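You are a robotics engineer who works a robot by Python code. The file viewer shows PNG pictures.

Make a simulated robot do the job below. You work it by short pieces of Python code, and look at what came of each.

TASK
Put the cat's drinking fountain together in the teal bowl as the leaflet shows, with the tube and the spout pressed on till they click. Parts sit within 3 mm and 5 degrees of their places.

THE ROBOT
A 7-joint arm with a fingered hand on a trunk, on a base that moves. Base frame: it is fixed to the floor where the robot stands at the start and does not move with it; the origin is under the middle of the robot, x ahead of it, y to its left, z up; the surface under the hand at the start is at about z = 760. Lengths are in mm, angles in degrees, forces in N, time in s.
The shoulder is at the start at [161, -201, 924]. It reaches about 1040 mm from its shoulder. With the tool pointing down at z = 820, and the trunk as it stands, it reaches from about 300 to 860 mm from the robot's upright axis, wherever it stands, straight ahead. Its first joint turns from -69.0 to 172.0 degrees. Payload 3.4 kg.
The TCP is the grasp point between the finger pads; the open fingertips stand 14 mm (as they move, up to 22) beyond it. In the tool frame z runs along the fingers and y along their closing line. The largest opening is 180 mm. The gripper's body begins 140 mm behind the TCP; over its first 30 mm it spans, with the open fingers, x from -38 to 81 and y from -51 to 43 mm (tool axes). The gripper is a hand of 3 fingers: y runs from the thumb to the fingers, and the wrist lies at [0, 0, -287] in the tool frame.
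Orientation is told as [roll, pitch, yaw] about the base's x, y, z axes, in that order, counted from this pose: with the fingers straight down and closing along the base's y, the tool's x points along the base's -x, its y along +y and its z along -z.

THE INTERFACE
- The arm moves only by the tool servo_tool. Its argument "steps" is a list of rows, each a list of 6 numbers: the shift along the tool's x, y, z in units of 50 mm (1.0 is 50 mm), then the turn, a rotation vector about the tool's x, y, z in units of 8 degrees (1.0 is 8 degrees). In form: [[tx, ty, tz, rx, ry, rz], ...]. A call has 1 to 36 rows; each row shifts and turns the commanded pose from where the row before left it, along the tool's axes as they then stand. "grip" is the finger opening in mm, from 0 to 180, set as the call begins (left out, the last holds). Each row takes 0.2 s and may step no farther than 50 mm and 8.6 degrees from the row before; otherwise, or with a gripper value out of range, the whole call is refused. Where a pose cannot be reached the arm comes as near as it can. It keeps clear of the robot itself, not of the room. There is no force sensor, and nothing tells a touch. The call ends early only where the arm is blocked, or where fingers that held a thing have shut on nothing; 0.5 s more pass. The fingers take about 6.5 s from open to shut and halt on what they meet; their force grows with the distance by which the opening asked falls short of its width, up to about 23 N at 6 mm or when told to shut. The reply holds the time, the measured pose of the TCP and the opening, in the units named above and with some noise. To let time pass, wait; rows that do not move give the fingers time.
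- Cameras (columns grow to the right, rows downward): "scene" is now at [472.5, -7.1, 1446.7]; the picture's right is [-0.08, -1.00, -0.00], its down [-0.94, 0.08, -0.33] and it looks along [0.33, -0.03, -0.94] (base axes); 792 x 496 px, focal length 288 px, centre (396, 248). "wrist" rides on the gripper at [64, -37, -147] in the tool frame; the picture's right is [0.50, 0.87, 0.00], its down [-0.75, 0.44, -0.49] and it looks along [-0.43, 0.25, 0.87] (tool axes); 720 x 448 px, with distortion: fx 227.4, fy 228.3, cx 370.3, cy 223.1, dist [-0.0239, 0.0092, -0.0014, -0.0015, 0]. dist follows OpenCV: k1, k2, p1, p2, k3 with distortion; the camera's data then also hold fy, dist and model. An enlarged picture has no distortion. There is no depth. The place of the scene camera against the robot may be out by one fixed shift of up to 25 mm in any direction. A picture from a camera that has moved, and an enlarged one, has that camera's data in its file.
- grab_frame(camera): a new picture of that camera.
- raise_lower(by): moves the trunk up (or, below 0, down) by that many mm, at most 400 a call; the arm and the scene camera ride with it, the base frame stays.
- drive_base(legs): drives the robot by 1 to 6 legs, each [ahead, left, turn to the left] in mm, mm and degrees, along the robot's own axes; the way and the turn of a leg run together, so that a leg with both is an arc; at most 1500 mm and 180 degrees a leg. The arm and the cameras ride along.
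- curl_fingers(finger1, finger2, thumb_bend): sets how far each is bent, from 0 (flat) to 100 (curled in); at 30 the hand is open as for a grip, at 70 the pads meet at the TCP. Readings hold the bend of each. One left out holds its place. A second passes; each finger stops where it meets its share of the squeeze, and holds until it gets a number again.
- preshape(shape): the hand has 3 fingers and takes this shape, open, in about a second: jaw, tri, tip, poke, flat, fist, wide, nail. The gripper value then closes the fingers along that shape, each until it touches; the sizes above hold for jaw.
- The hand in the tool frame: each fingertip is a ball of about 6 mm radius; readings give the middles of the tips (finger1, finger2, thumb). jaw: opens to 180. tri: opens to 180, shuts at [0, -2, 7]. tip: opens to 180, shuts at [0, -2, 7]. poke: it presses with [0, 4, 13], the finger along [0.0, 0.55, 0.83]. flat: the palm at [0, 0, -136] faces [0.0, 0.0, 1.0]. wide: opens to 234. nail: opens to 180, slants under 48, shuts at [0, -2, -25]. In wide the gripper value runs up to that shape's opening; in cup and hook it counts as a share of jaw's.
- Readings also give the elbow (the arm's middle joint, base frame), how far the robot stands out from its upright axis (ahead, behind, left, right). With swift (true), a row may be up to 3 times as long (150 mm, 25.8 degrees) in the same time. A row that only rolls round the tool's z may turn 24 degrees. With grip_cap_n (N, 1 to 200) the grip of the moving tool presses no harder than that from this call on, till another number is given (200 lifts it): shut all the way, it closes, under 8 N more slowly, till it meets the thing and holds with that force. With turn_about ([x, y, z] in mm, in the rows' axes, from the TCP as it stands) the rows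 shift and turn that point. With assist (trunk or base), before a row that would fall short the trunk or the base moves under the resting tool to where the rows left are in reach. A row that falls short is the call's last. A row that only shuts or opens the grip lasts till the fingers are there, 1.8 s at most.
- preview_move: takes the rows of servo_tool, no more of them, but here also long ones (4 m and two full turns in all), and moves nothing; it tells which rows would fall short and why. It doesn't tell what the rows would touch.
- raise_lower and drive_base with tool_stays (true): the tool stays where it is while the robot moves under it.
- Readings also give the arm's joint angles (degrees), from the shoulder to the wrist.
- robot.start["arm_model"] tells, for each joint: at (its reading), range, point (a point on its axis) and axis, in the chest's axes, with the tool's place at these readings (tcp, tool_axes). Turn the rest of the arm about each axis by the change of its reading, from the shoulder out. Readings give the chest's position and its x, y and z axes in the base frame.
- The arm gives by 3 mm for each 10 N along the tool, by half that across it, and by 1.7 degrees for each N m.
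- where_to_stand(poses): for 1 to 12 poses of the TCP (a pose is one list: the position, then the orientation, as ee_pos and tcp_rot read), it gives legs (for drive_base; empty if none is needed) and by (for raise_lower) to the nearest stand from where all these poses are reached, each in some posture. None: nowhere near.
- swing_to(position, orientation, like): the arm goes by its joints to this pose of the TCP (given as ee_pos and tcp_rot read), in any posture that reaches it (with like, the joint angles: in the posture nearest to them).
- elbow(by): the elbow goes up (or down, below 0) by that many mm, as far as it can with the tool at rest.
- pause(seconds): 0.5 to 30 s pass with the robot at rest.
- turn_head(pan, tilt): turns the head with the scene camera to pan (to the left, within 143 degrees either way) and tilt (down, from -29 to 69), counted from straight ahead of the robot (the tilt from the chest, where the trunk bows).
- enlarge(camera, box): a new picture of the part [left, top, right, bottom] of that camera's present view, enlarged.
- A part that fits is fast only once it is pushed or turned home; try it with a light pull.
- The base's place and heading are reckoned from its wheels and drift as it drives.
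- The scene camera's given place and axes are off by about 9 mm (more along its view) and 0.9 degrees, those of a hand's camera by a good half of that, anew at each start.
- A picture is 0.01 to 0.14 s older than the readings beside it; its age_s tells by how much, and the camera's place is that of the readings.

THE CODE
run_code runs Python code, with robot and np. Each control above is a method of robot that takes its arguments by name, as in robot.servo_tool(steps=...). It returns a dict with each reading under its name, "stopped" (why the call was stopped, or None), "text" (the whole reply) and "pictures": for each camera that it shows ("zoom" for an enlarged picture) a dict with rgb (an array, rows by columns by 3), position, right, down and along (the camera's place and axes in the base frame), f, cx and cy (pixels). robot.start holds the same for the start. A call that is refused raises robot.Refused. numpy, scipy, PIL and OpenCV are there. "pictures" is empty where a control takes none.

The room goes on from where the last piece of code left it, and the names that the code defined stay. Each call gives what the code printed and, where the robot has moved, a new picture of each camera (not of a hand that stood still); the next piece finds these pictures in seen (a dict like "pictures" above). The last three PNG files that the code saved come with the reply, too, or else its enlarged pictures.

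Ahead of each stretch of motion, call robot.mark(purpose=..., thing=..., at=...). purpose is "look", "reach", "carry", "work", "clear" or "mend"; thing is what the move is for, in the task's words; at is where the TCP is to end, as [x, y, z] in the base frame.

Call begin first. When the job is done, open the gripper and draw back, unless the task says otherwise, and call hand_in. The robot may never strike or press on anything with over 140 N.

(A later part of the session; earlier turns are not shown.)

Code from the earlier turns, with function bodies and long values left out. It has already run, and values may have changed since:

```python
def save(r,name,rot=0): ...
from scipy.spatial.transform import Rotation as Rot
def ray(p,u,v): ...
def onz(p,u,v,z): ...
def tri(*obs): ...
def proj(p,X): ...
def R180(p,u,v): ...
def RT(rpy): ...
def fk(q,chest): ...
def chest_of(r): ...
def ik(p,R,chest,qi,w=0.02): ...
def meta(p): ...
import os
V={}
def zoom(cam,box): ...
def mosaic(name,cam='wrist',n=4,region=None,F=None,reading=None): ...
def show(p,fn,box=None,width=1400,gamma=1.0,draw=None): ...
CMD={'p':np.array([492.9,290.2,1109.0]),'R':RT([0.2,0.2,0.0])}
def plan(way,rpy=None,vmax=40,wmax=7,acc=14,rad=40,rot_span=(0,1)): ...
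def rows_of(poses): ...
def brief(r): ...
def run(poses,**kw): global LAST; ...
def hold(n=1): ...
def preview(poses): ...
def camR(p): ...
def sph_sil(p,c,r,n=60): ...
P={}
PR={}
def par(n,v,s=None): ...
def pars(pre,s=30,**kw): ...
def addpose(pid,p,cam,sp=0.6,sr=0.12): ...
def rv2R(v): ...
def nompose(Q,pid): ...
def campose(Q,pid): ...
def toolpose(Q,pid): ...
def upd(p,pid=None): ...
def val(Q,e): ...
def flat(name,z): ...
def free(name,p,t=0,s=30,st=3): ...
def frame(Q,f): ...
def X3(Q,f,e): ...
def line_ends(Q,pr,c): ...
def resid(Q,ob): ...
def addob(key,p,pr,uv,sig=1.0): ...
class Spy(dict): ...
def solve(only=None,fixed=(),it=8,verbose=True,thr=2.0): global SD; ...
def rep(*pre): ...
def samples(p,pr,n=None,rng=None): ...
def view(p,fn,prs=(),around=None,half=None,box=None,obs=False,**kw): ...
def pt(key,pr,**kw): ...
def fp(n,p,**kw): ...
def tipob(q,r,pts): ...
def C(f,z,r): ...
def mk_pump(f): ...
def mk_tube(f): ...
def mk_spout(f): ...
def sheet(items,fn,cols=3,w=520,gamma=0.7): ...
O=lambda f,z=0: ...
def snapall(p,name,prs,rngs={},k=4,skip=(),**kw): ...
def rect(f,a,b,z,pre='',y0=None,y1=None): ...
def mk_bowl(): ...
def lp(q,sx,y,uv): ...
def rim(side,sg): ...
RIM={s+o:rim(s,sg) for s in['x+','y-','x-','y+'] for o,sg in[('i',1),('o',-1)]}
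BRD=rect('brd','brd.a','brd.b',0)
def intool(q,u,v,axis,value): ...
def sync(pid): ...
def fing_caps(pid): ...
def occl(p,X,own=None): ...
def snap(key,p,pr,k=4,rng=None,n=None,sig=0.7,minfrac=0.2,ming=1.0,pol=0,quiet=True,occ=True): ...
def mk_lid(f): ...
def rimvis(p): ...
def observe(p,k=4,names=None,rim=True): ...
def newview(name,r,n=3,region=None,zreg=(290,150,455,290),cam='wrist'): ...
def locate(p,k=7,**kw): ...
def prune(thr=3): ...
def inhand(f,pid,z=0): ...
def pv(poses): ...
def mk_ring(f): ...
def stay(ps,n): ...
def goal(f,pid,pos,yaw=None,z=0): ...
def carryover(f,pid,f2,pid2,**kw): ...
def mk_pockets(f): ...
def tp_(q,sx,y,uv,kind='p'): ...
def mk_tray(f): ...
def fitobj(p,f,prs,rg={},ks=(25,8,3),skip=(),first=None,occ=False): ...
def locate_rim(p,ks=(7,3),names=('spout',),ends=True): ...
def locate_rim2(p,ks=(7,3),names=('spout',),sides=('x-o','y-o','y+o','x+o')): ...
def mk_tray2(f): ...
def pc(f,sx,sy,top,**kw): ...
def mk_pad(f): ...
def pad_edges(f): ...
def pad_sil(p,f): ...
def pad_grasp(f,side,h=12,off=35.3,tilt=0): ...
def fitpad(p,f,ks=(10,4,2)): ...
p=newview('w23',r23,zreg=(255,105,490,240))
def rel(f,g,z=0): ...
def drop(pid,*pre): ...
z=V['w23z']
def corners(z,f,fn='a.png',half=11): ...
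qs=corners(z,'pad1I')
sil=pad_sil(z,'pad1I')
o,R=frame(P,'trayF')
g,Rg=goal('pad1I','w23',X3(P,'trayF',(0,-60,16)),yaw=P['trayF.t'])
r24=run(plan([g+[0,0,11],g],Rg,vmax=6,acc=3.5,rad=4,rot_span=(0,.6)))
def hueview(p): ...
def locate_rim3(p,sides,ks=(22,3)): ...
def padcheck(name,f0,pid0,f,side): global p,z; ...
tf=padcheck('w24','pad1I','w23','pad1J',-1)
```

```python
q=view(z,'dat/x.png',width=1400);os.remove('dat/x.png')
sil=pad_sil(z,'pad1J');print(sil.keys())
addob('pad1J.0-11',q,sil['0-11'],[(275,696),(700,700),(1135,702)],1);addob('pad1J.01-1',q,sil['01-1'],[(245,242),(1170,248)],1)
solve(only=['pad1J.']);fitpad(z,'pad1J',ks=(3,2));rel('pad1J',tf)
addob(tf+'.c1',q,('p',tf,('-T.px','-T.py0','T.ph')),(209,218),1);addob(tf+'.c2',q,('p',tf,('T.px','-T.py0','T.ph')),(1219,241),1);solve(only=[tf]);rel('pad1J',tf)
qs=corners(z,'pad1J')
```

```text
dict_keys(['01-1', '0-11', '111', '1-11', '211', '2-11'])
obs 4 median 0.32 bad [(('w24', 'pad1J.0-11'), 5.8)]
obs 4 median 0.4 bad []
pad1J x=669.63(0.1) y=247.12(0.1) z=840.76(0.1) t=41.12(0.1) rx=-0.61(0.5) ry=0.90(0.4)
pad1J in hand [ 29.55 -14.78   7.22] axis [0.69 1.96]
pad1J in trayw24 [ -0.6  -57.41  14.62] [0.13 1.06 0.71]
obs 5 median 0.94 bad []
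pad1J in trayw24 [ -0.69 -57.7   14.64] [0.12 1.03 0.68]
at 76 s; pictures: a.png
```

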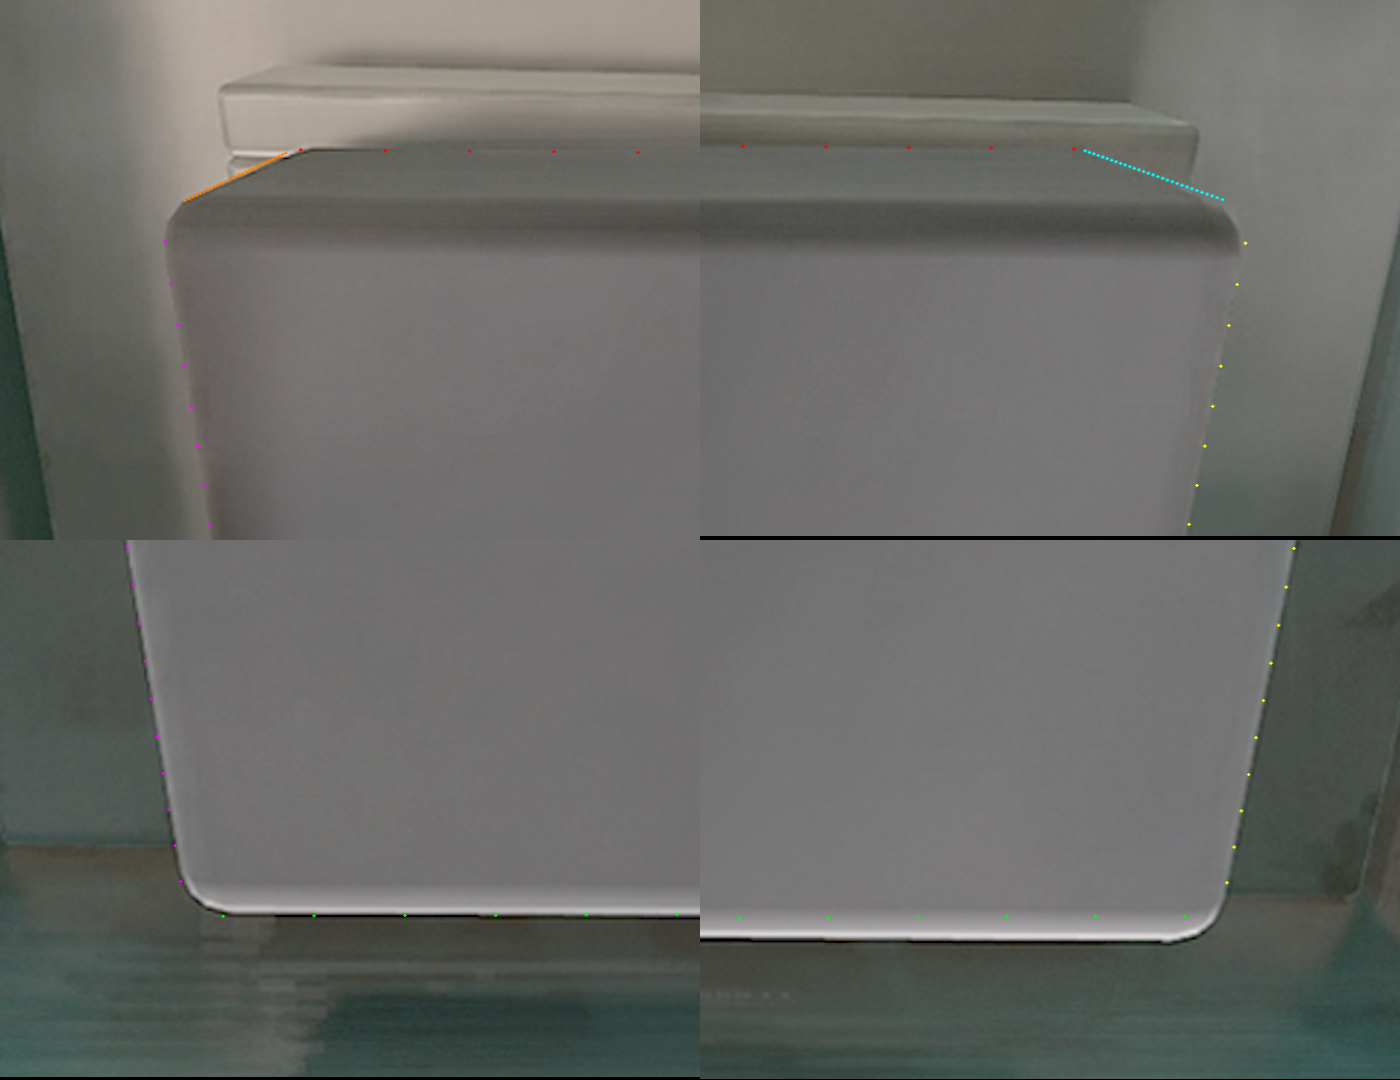

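```python
sync('w24')
o,R=frame(P,tf);A=rv2R([0,0,-0.6]);pc_=O('pad1J')
g=pc_+A@(CMD['p']-pc_)+R@[0.6,-2.1,-8.1];Rg=A@CMD['R']
r25=run(plan([g+[0,0,7.8],g],Rg,vmax=2.2,acc=1.6,rad=1,rot_span=(0,.4)))
newview('w25',r25,region=(180,0,560,260),zreg=(255,85,490,220))
tf=padcheck('w25','pad1J','w24','pad1K',-1)
```

```text
sync [-0.75  0.35 -0.58] [-0.11 -0.09 -0.18]
t 78.1 stopped None ee [692.8, 218.1, 852.1] [0.8, 0.3, -78.7] cmd [691.69 219.82 851.98] open 112.7 bend [43.0, 49.0, 44.0] 
 tips [[57.5, 35.8, 7.3], [-46.7, 26.6, 8.2], [-0.3, -65.7, 7.3]] q [147.8, 6.2, -95.6, 82.0, 118.3, -91.4, 63.6] chest [147.9, 109.8, 934.9]
obs 3 median 0.16 bad []
obs 3 median 0.45 bad []
w25 0=-0.42(0.4) 1=0.63(0.4) 2=0.44(0.1) 3=0.02(0.1) 4=0.03(0.1) 5=-0.01(0.1)
obs 3 median 0.35 bad []
trayw25 x=633.05(0.1) y=291.30(0.1) z=826.19(0.1) t=40.33(0.3) rx=-0.01(0.1) ry=0.02(0.1)
obs 4 median 0.47 bad []
pad1K x=671.65(0.0) y=246.00(0.1) z=833.05(0.1) t=40.20(0.1) rx=-0.54(0.5) ry=0.53(0.4)
pad1K in hand [ 29.72 -14.87   6.98] axis [0.83 1.43]
trayw25 in bowl [ 1.14 -1.96 65.62] [ 0.    0.02 -0.15]
pad1K in trayw25 [  0.11 -59.52   6.86] [-0.07  0.73 -0.13]
[692.06 219.8  852.03]
at 78 s; pictures: scene, wrist, a.png
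```

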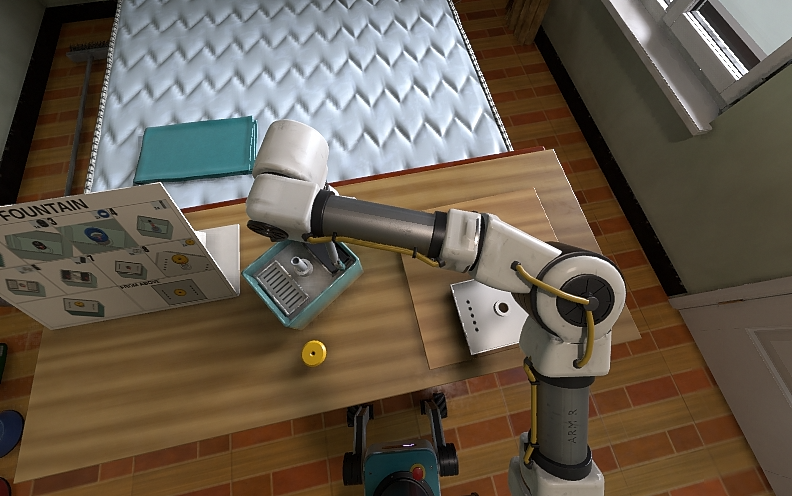

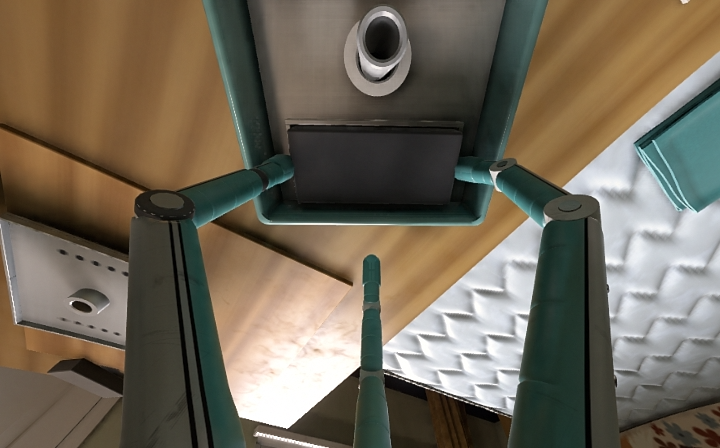

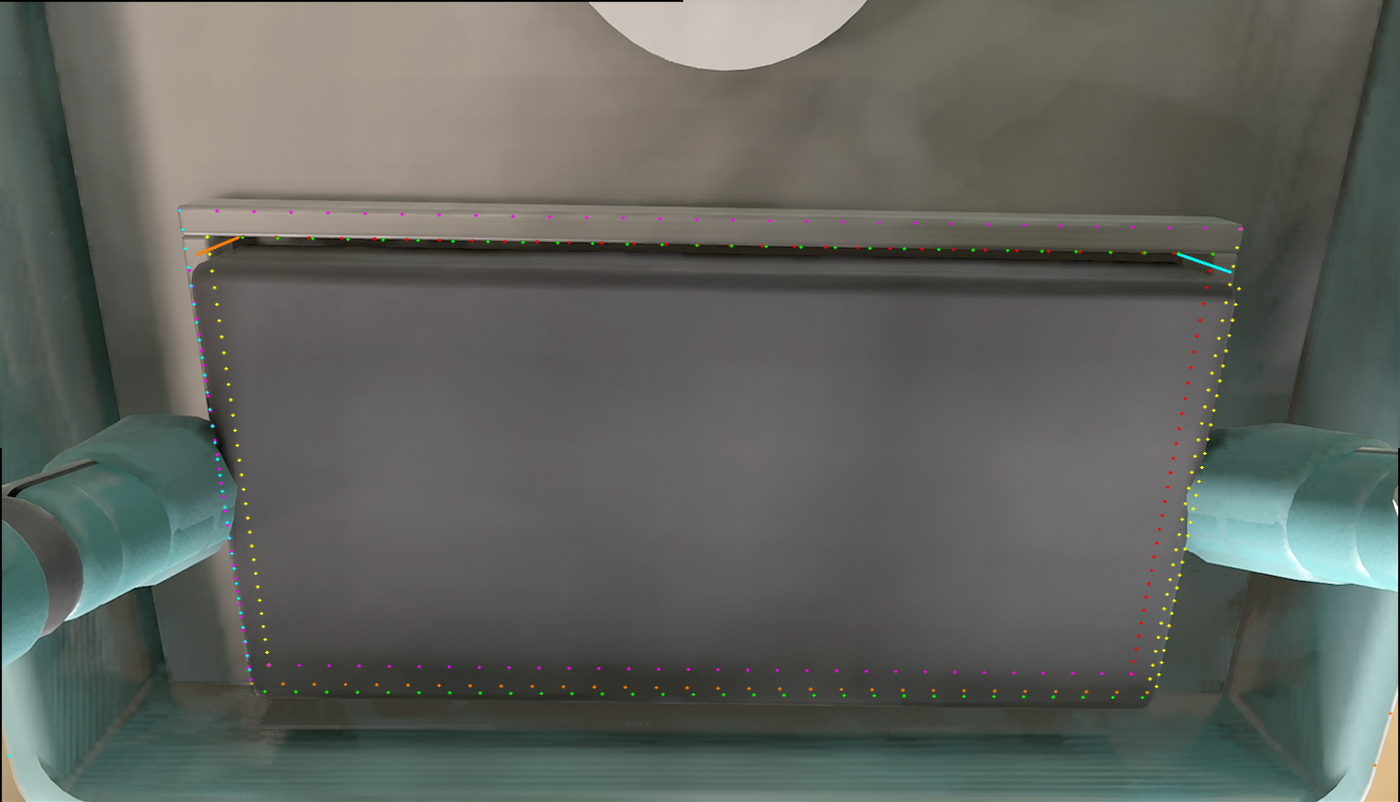

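```python
q=view(z,'dat/x.png',width=1400);os.remove('dat/x.png')
sil=pad_sil(z,'pad1K')
addob('pad1K.0-11',q,sil['0-11'],[(275,698),(1135,708)],3);addob('pad1K.01-1',q,sil['01-1'],[(250,246),(1170,263)],3)
solve(only=['pad1K.']);rel('pad1K',tf);rel('pad1K','bowl')
sync('w25')
o,R=frame(P,'bowl')
r26=run(plan([CMD['p']+R@[-1.7,3.3,-0.3]],vmax=1.6,acc=1.5))
newview('w26',r26,region=(180,0,560,260),zreg=(255,85,490,220))
tf=padcheck('w26','pad1K','w25','pad1L',-1);rel('pad1L','bowl')
```

```text
obs 4 median 0.2 bad []
pad1K in trayw25 [  0.08 -60.66   6.7 ] [-0.19 -0.06 -0.06]
pad1K in bowl [  1.07 -62.61  72.32] [-0.19 -0.05 -0.21]
sync [ 0.37 -0.02  0.05] [0.1  0.16 0.19]
t 79.5 stopped None ee [688.8, 221.6, 851.9] [0.6, 0.3, -78.7] cmd [688.62 221.2  851.73] open 103.7 bend [43.0, 55.0, 46.0] 
 tips [[56.1, 37.1, 7.1], [-35.8, 20.6, 7.1], [0.3, -64.1, 7.5]] q [147.9, 6.1, -95.4, 82.5, 118.4, -91.4, 64.1] chest [147.9, 109.6, 934.9]
obs 3 median 0.11 bad []
obs 3 median 0.51 bad []
w26 0=-0.35(0.4) 1=0.21(0.4) 2=-0.37(0.1) 3=-0.00(0.1) 4=0.04(0.1) 5=-0.02(0.1)
obs 3 median 0.38 bad []
trayw26 x=632.03(0.1) y=291.93(0.1) z=826.18(0.1) t=40.34(0.3) rx=0.02(0.1) ry=-0.03(0.1)
obs 4 median 0.69 bad [(('w26', 'pad1L.01-1'), 2.2)]
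pad1L x=670.73(0.1) y=246.31(0.1) z=832.25(0.1) t=39.88(0.1) rx=-0.27(0.5) ry=-1.07(0.4)
pad1L in hand [ 27.64 -13.08   7.08] axis [ 0.86 -0.22]
trayw26 in bowl [ 0.78 -0.82 65.61] [-0.   -0.03 -0.14]
pad1L in trayw26 [ -0.04 -59.82   6.07] [-0.89 -0.61 -0.46]
[688.66 221.76 851.31]
pad1L in bowl [  0.59 -60.64  71.68] [-0.89 -0.64 -0.6 ]
at 80 s; pictures: scene, wrist, a.png
```

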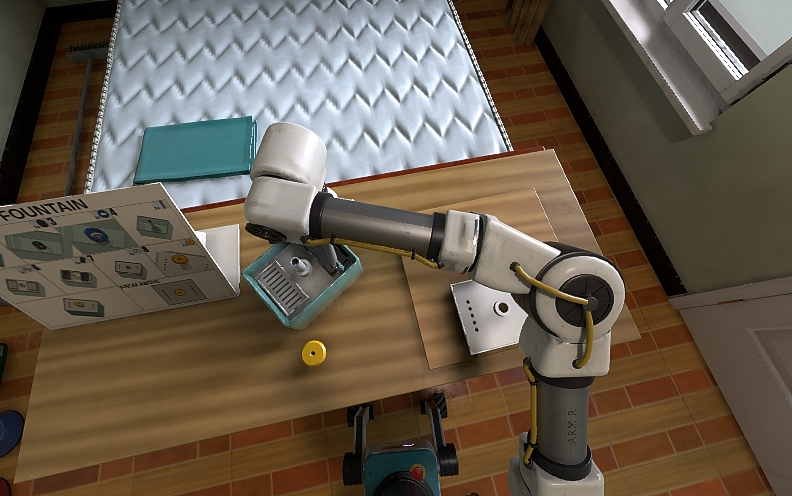

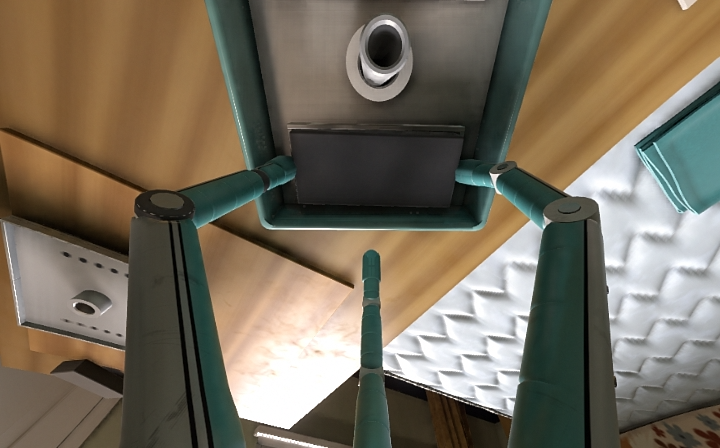

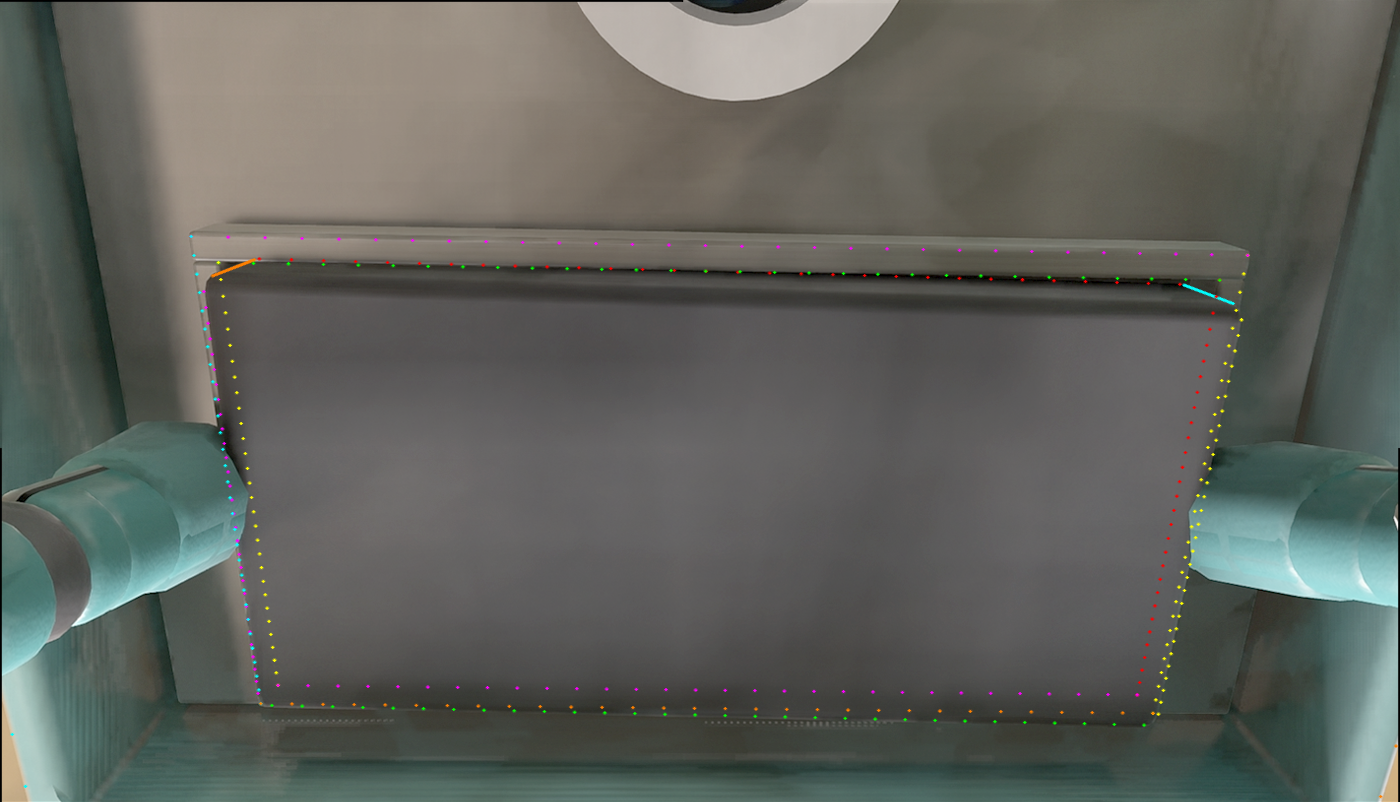

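```python
robot.mark(purpose='clear',thing='first filter pad',at=list(CMD['p']+[0,0,60]))
r27=run(hold(1),grip=133)
for k in('x','y','t'): P['trayF.'+k]=P[tf+'.'+k]
newview('w27',r27,region=(180,0,560,260),zreg=(255,85,490,220))
tf=padcheck('w27','pad1L','w26','pad1M',-1);rel('pad1M','bowl')
```

```text
t 81.3 stopped None ee [688.8, 220.8, 850.1] [1.0, 0.3, -78.7] cmd [688.62 221.2  851.73] open 131.9 bend [40.0, 41.0, 41.0] 
 tips [[63.9, 36.5, 7.9], [-63.4, 36.1, 7.6], [0.2, -73.2, 7.2]] q [147.9, 6.2, -95.5, 82.9, 118.3, -91.0, 64.4] chest [148.2, 109.8, 934.8]
obs 3 median 0.21 bad []
obs 3 median 0.46 bad []
w27 0=-0.21(0.4) 1=-0.50(0.4) 2=1.13(0.1) 3=-0.02(0.1) 4=0.03(0.1) 5=-0.03(0.1)
obs 3 median 0.33 bad []
trayw27 x=631.95(0.1) y=292.07(0.1) z=826.17(0.1) t=40.38(0.3) rx=-0.00(0.1) ry=0.00(0.1)
obs 4 median 0.27 bad []
pad1M x=670.39(0.1) y=246.27(0.1) z=830.97(0.1) t=40.09(0.1) rx=-0.60(0.5) ry=0.55(0.4)
pad1M in hand [ 27.4  -13.16   7.17] axis [0.79 1.58]
trayw27 in bowl [ 0.81 -0.65 65.6 ] [-0.    0.01 -0.1 ]
pad1M in trayw27 [ -0.39 -59.79   4.79] [-0.1   0.8  -0.29]
[688.6 222.  850.2]
pad1M in bowl [  0.31 -60.45  70.39] [-0.1  0.8 -0.4]
at 81 s; pictures: scene, wrist, a.png
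```

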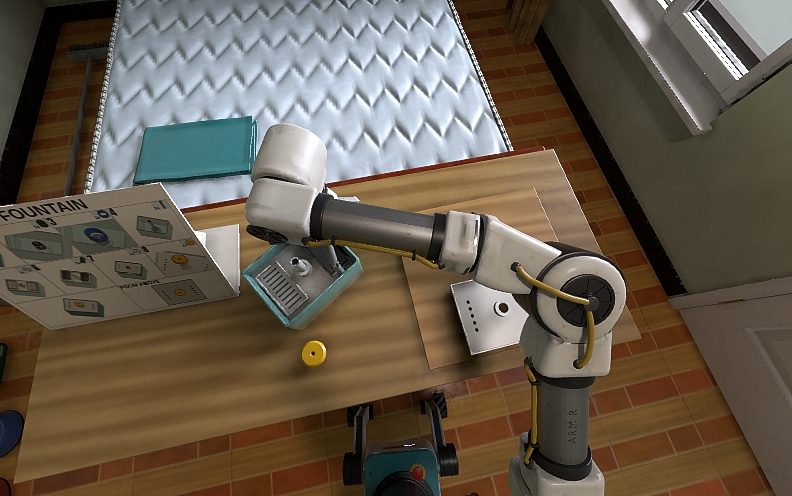

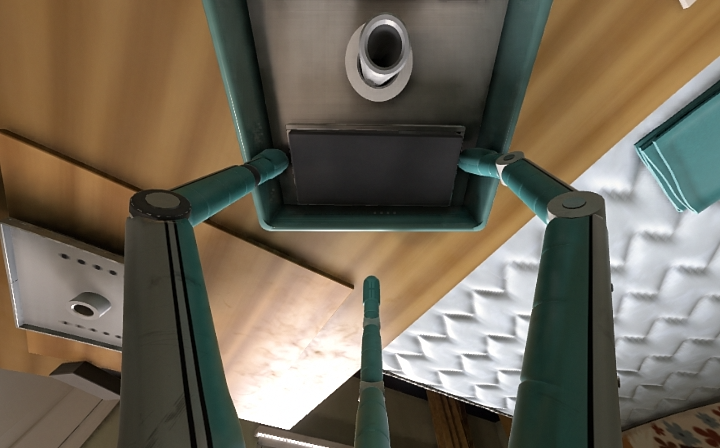

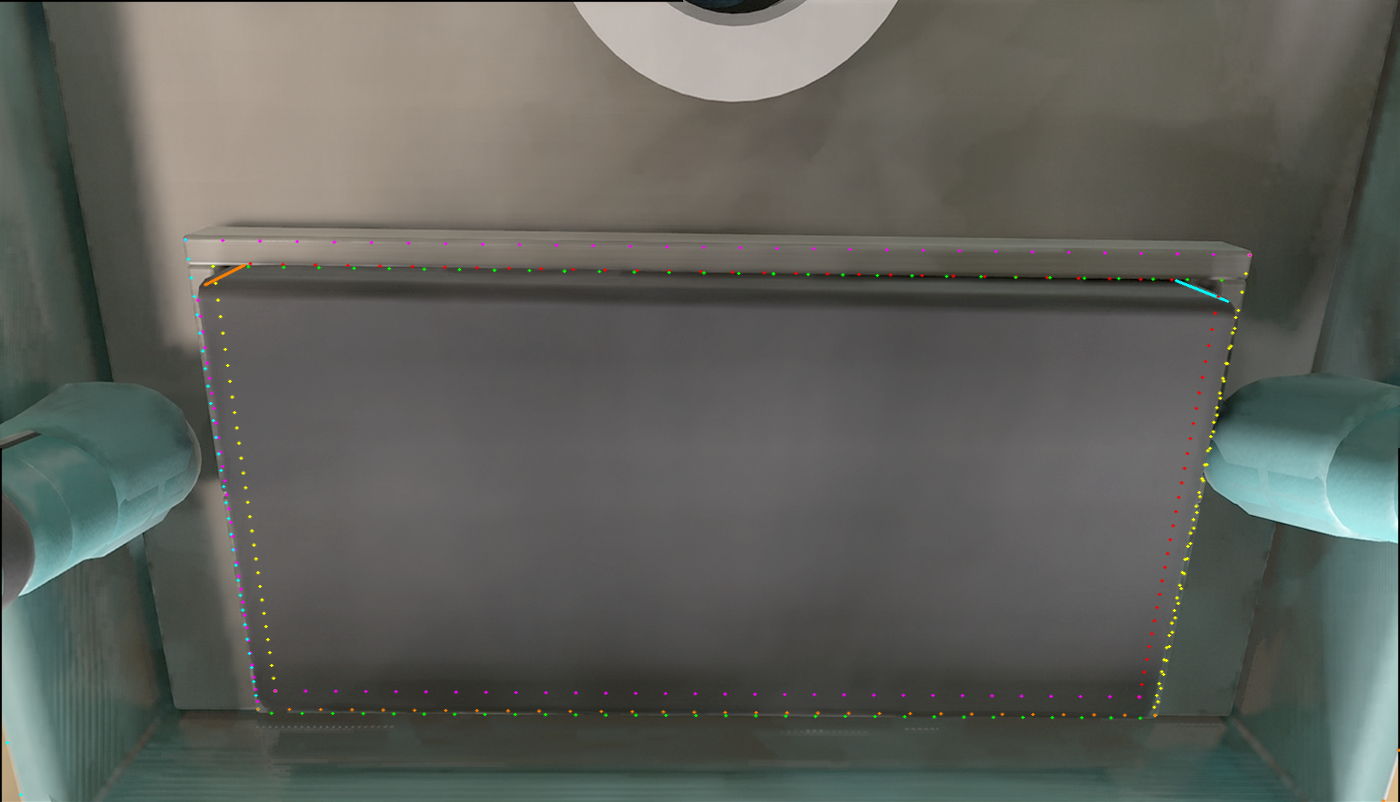

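```python
for k in('x','y','t'): P['trayF.'+k]=P[tf+'.'+k]
sync('w27')
g2,Rg2=pad_grasp('pad2',1);print(g2)
top=CMD['p']+[0.6,0.5,80]
ps=plan([top,g2+[0,0,95],g2+[0,0,32]],Rg2,rad=[40,50],vmax=42,acc=11,wmax=8,rot_span=(.16,.95))
assert pv(ps+[(g2,Rg2)]);print(len(ps))
robot.mark(purpose='reach',thing='second filter pad',at=list(g2))
r28=run(ps)
p=newview('w28',r28,zreg=None);print(toolpose(P,'w28')[0])
view(p,'a.png',list(pad_sil(p,'pad2').values())+list(BRD.values())+list(mk_lid('lid').values()),width=1400,gamma=0.8);
```

```text
sync [-0.02  0.8  -1.53] [-0.07 -0.13 -0.1 ]
[ 584.68 -358.8   786.26]
21
t 86.0 stopped None ee [586.9, -362.8, 819.2] [4.8, -1.0, 22.8] cmd [ 584.68 -358.8   818.26] open 131.9 bend [40.0, 41.0, 41.0] 
 tips [[63.2, 37.1, 7.8], [-63.4, 36.1, 7.6], [0.2, -73.2, 7.2]] q [145.6, 79.0, -90.9, 106.9, 107.6, -110.9, -80.8] chest [148.6, 106.6, 933.0]
[ 586.89 -360.36  819.13]
at 86 s; pictures: scene, wrist, a.png
```

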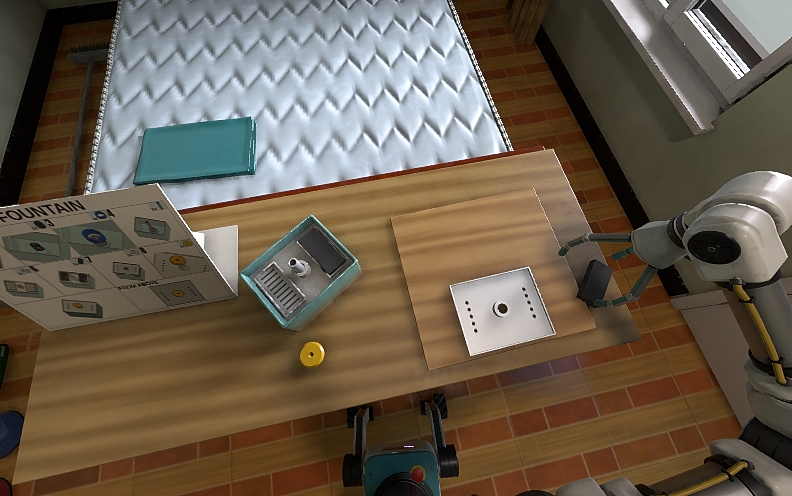

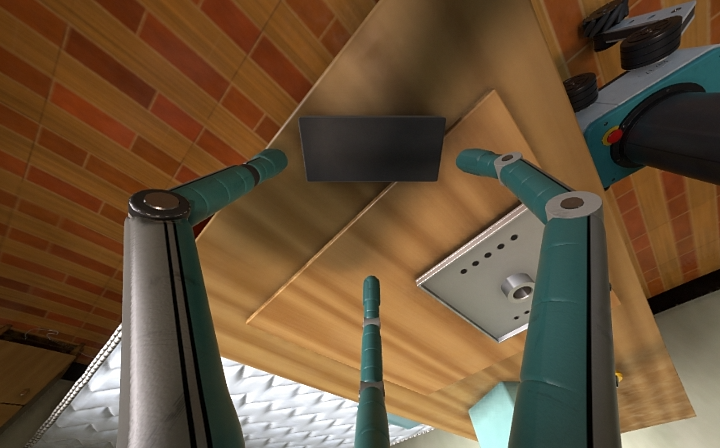

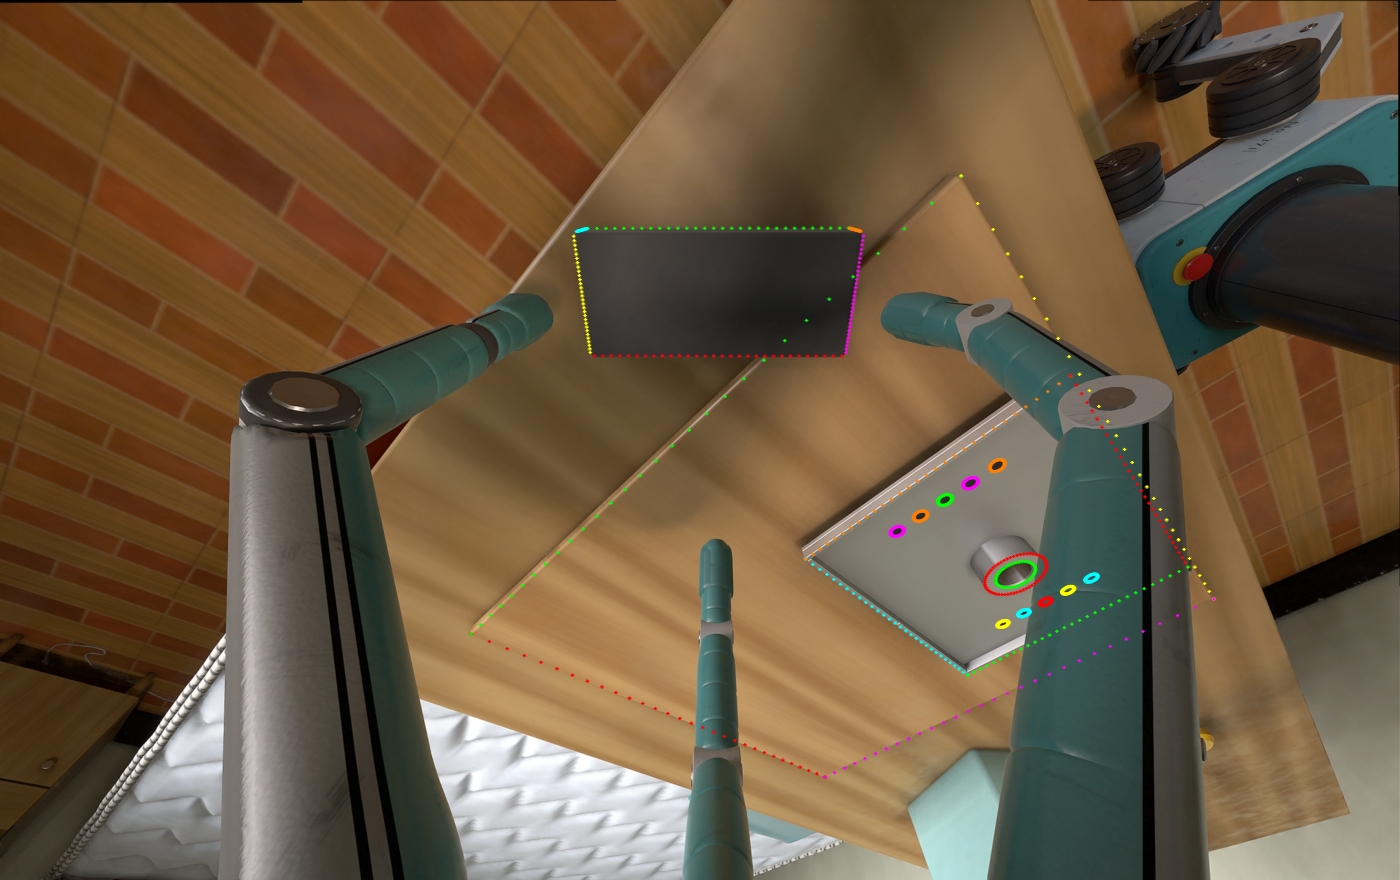

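```python
for k in(4,2):
    snapall(p,'pad2',{n:v for n,v in pad_sil(p,'pad2').items() if n[0]!='2'},k=k);observe(p,k,names=['lid'],rim=False);drop('w28','lid.o','lid.hi')
    solve(only=['pad2.','w28.'])
rep('pad2','w28')
sync('w28')
g2,Rg2=pad_grasp('pad2',1);print(g2)
run(plan([g2+[0,0,17],g2],Rg2,vmax=9,acc=4,rad=6),grip=142)
r29=run(hold(1),grip=116,grip_cap_n=12)
p=newview('w29',r29,region=(180,0,560,260),zreg=None);print(toolpose(P,'w29')[0])
free('pad2G',O('pad2')+frame(P,'pad2')[1][:,1]*2.5,t=P['pad2.t']);par('pad2G.rx',P['pad2.rx'],1.5);par('pad2G.ry',P['pad2.ry'],1.5)
fitpad(p,'pad2G')
view(p,'a.png',list(pad_sil(p,'pad2G').values()),around=O('pad2G',10),half=60,width=1100,gamma=0.6);
```

```text
obs 34 median 0.26 bad []
obs 34 median 0.26 bad []
pad2 x=563.06(0.1) y=-385.25(0.1) t=-37.01(0.1) z=765.32(0.1) rx=4.91(0.3) ry=1.08(0.2)
w28 0=-0.29(0.3) 1=-0.11(0.2) 2=-0.13(0.3) 3=0.08(0.1) 4=0.03(0.1) 5=0.01(0.0)
sync [ 1.83 -1.48  0.81] [-0.03 -0.13 -0.15]
[ 584.69 -358.77  786.26]
t 87.7 stopped None ee [584.2, -358.6, 785.4] [5.1, -1.0, 23.3] cmd [ 584.69 -358.77  786.26] open 140.1 bend [39.0, 39.0, 39.0] 
 tips [[67.2, 39.3, 6.7], [-67.3, 38.1, 7.0], [0.6, -76.2, 7.1]] q [142.3, 81.0, -91.6, 109.8, 105.8, -107.3, -81.3] chest [148.6, 106.6, 933.0]
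t 89.1 stopped None ee [584.3, -358.5, 785.3] [5.1, -1.0, 23.3] cmd [ 584.69 -358.77  786.26] open 111.1 bend [42.0, 49.0, 45.0] 
 tips [[59.0, 35.0, 6.5], [-46.5, 25.0, 9.0], [-0.2, -64.4, 7.2]] q [142.3, 81.0, -91.6, 109.8, 105.8, -107.3, -81.3] chest [148.6, 106.5, 933.0]
[ 583.69 -358.48  785.33]
obs 2 median 0.18 bad []
pad2G x=564.75(23.9) y=-383.09(18.0) z=766.17(2.1) t=-36.99(0.3) rx=4.95(1.3) ry=1.14(1.1)
pad2G in hand [ 27.43 -16.68   5.33] axis [-0.04 -0.05]
at 89 s; pictures: scene, wrist, a.png
```

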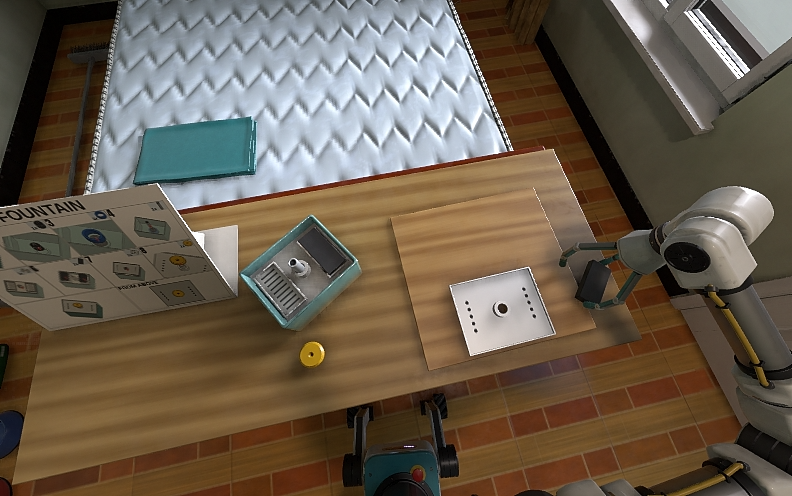

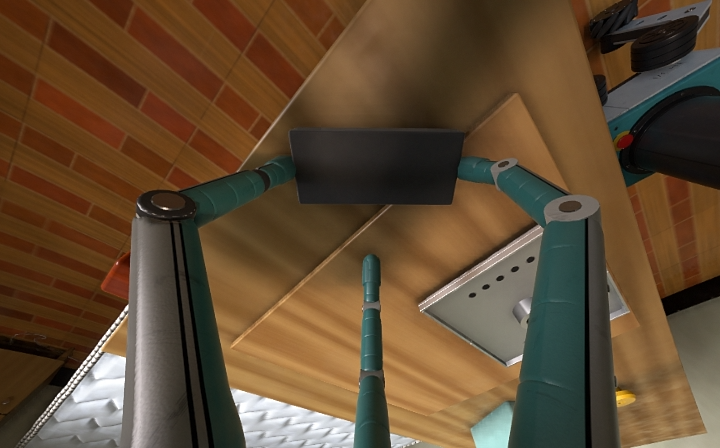

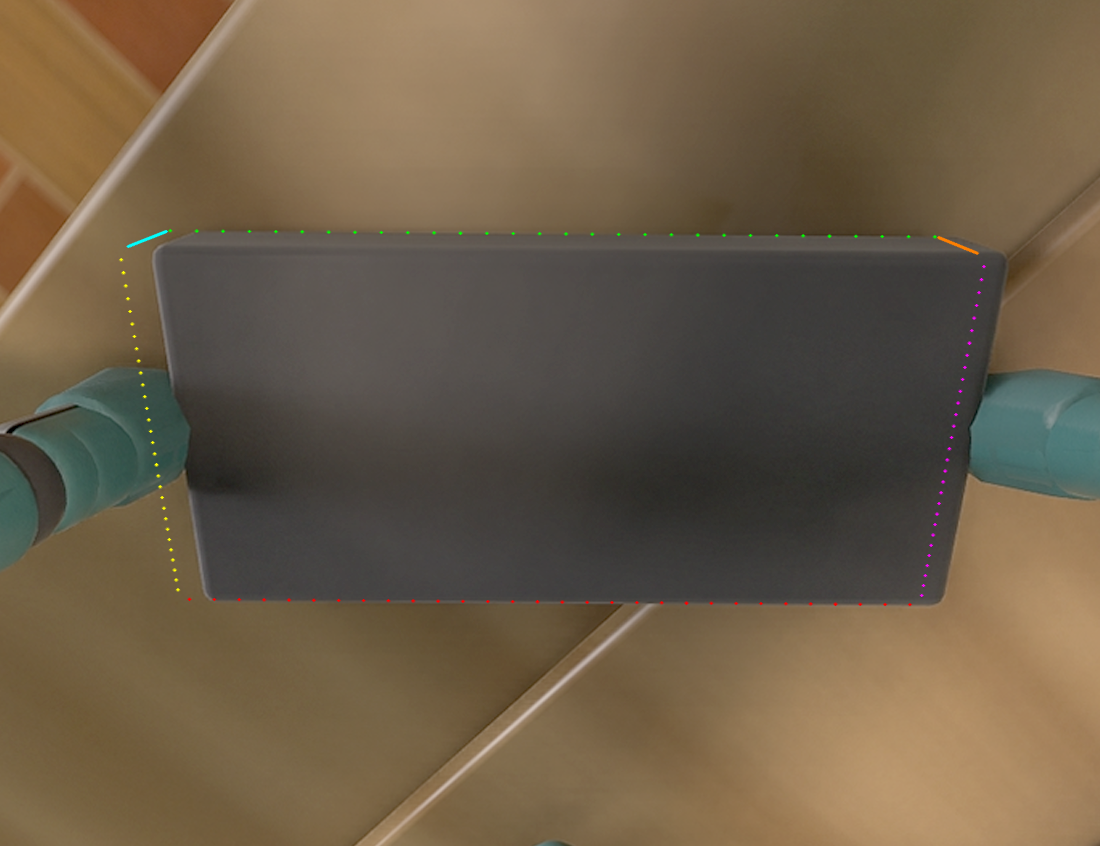

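```python
d=frame(P,'pad2G')[1][:,0]*-3.5
P['pad2G.x']+=d[0];P['pad2G.y']+=d[1];fitpad(p,'pad2G')
sync('w29')
g,Rg=goal('pad2G','w29',X3(P,'trayF',(0,60,37)),yaw=P['trayF.t']);print(g,Rot.from_matrix(Rg@RT([0,0,0]).T).as_euler('xyz',degrees=True))
ps=plan([[CMD['p'][0],CMD['p'][1]-3,850],[578,60,940],[g[0],g[1],940],g],Rg,rad=[45,150,35],vmax=40,acc=10,rot_span=(0.1,0.85))
assert pv(ps)
robot.mark(purpose='carry',thing='second filter pad',at=list(g-[0,0,30]))
r30=run(ps)
newview('w30',r30,region=(180,0,560,260),zreg=(255,85,490,220))
def fitpad(p,f,ks=(10,4,2)):
    for k in ks:
        snapall(p,f,{n:v for n,v in pad_sil(p,f).items() if n[0]!='2'},k=k,sig=2.0);solve(only=[f+'.'],verbose=k==ks[-1])
    rep(f);inhand(f,p['pid'],12)
tf=padcheck('w30','pad2G','w29','pad2H',1)
```

```text
obs 4 median 0.71 bad []
pad2G x=562.03(0.1) y=-380.74(0.1) z=765.43(0.2) t=-36.72(0.2) rx=4.83(0.8) ry=1.90(0.8)
pad2G in hand [ 28.86 -13.55   6.32] axis [-0.79 -0.24]
sync [-1.    0.29 -0.93] [ 0.02 -0.03  0.36]
[574.5 363.6 881.7] [ -0.24  -0.79 100.49]
t 94.8 stopped None ee [575.7, 364.3, 882.2] [-0.1, -0.6, 100.5] cmd [574.5 363.6 881.7] open 111.3 bend [42.0, 49.0, 45.0] 
 tips [[57.6, 36.0, 6.8], [-46.5, 25.0, 9.0], [-0.2, -64.4, 7.2]] q [146.3, -10.2, -80.9, 78.1, 115.9, -98.1, -97.9] chest [149.3, 111.0, 934.4]
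obs 3 median 0.29 bad []
obs 3 median 0.31 bad []
w30 0=0.32(0.4) 1=0.29(0.4) 2=-1.00(0.2) 3=0.00(0.1) 4=-0.01(0.1) 5=-0.04(0.1)
obs 3 median 0.01 bad []
trayw30 x=631.76(0.1) y=292.04(0.1) z=825.98(0.2) t=40.38(0.3) rx=-0.00(0.1) ry=-0.00(0.1)
obs 4 median 0.26 bad []
pad2H x=594.17(0.1) y=340.08(0.2) z=861.81(0.3) t=39.48(0.3) rx=1.09(1.2) ry=-0.10(1.1)
pad2H in hand [ 28.73 -13.37   6.14] axis [0.45 0.23]
trayw30 in bowl [ 0.65 -0.56 65.41] [-0.    0.   -0.11]
pad2H in trayw30 [ 2.48 60.95 35.83] [ 0.78 -0.77 -0.9 ]
[575.83 365.65 880.24]
at 95 s; pictures: scene, wrist, a.png
```

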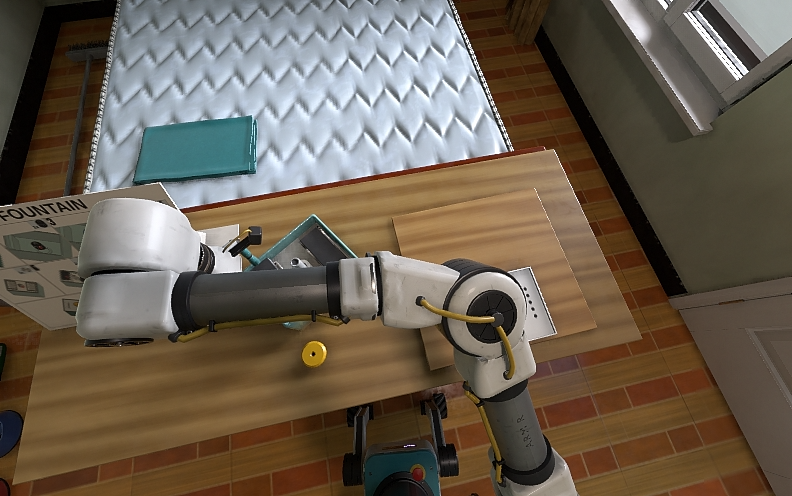

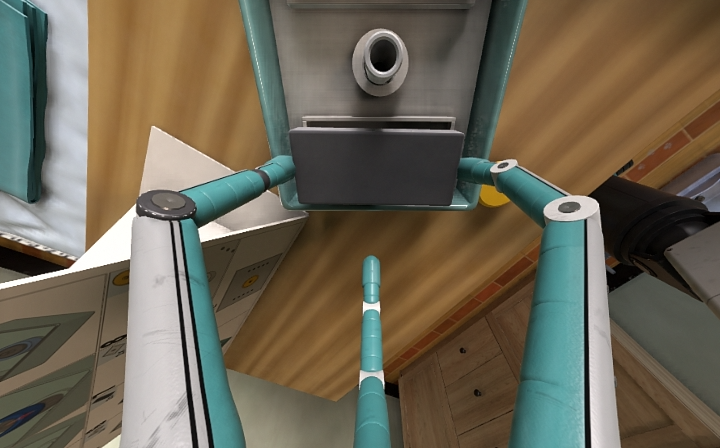

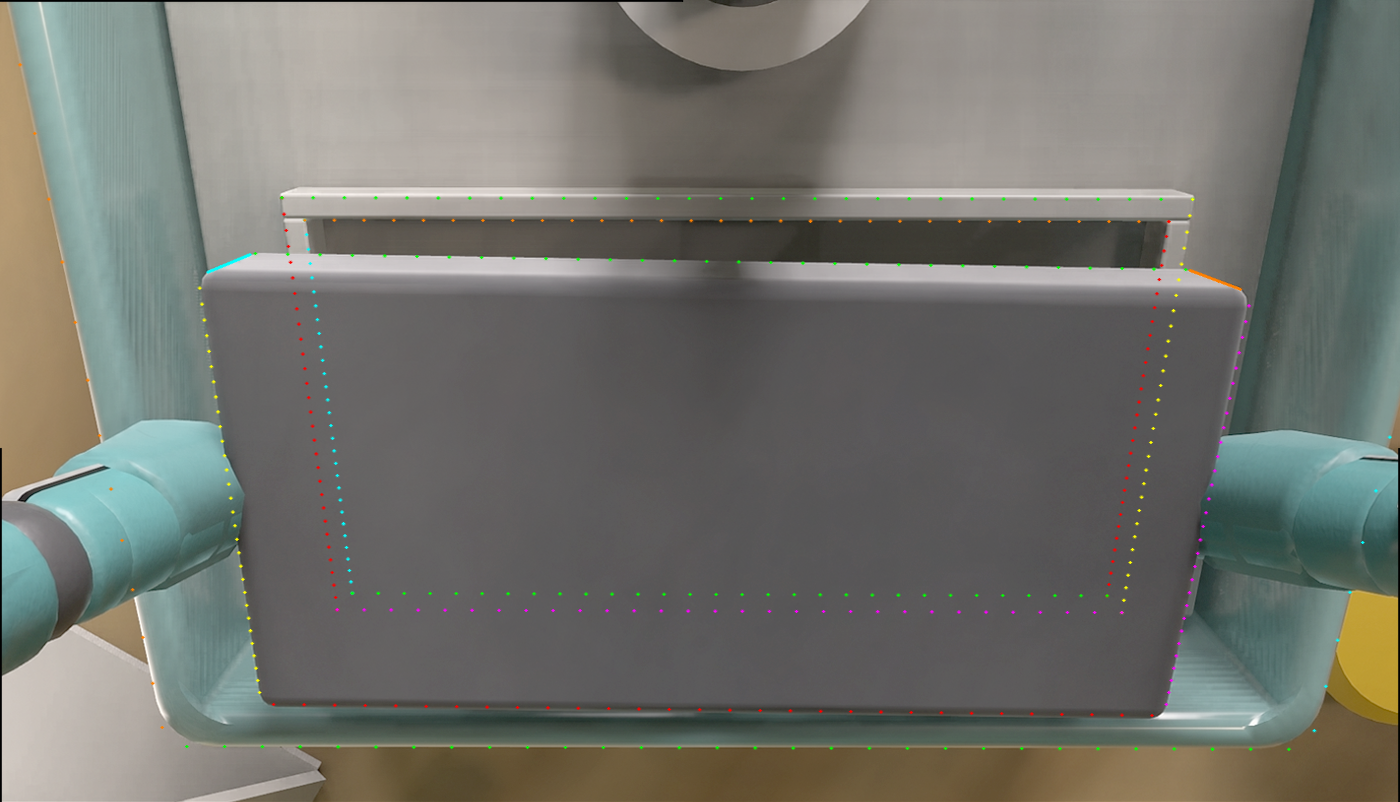

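```python
sync('w30')
P['pad2H.rx']*=.6;P['pad2H.ry']*=.6
g,Rg=goal('pad2H','w30',X3(P,tf,(0.3,60.5,15.8)),yaw=P[tf+'.t']-0.25);print(g)
r31=run(plan([g+[0,0,11],g],Rg,vmax=6,acc=3.5,rad=4,rot_span=(0,.6)))
newview('w31',r31,region=(180,0,560,260),zreg=(255,85,490,220))
tf=padcheck('w31','pad2H','w30','pad2I',1)
```

```text
sync [ 1.33  2.05 -1.46] [-0.22  0.15 -0.12]
[574.19 363.89 859.93]
t 96.4 stopped None ee [575.1, 361.4, 859.2] [0.1, -0.2, 100.8] cmd [574.19 363.89 859.93] open 115.6 bend [42.0, 46.0, 44.0] 
 tips [[58.3, 36.3, 6.3], [-52.1, 29.9, 7.3], [0.1, -64.7, 7.2]] q [144.4, -9.6, -82.0, 80.5, 114.5, -97.0, -97.4] chest [149.2, 111.0, 934.5]
obs 3 median 0.27 bad []
obs 3 median 0.56 bad []
w31 0=-0.79(0.4) 1=0.71(0.4) 2=0.23(0.1) 3=0.05(0.1) 4=0.05(0.1) 5=-0.07(0.1)
obs 3 median 0.06 bad []
trayw31 x=631.87(0.1) y=292.03(0.1) z=826.06(0.1) t=40.29(0.3) rx=-0.02(0.1) ry=0.03(0.1)
obs 3 median 0.12 bad []
pad2I x=594.44(0.2) y=338.29(0.2) z=841.74(0.3) t=41.04(0.3) rx=0.41(1.9) ry=0.74(2.1)
pad2I in hand [ 28.25 -14.01   6.36] axis [ 0.34 -0.54]
trayw31 in bowl [ 0.72 -0.64 65.49] [-0.    0.03 -0.19]
pad2I in trayw31 [ 1.36 59.49 15.68] [0.8  0.26 0.75]
[575.58 363.32 860.23]
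at 96 s; pictures: scene, wrist, a.png
```

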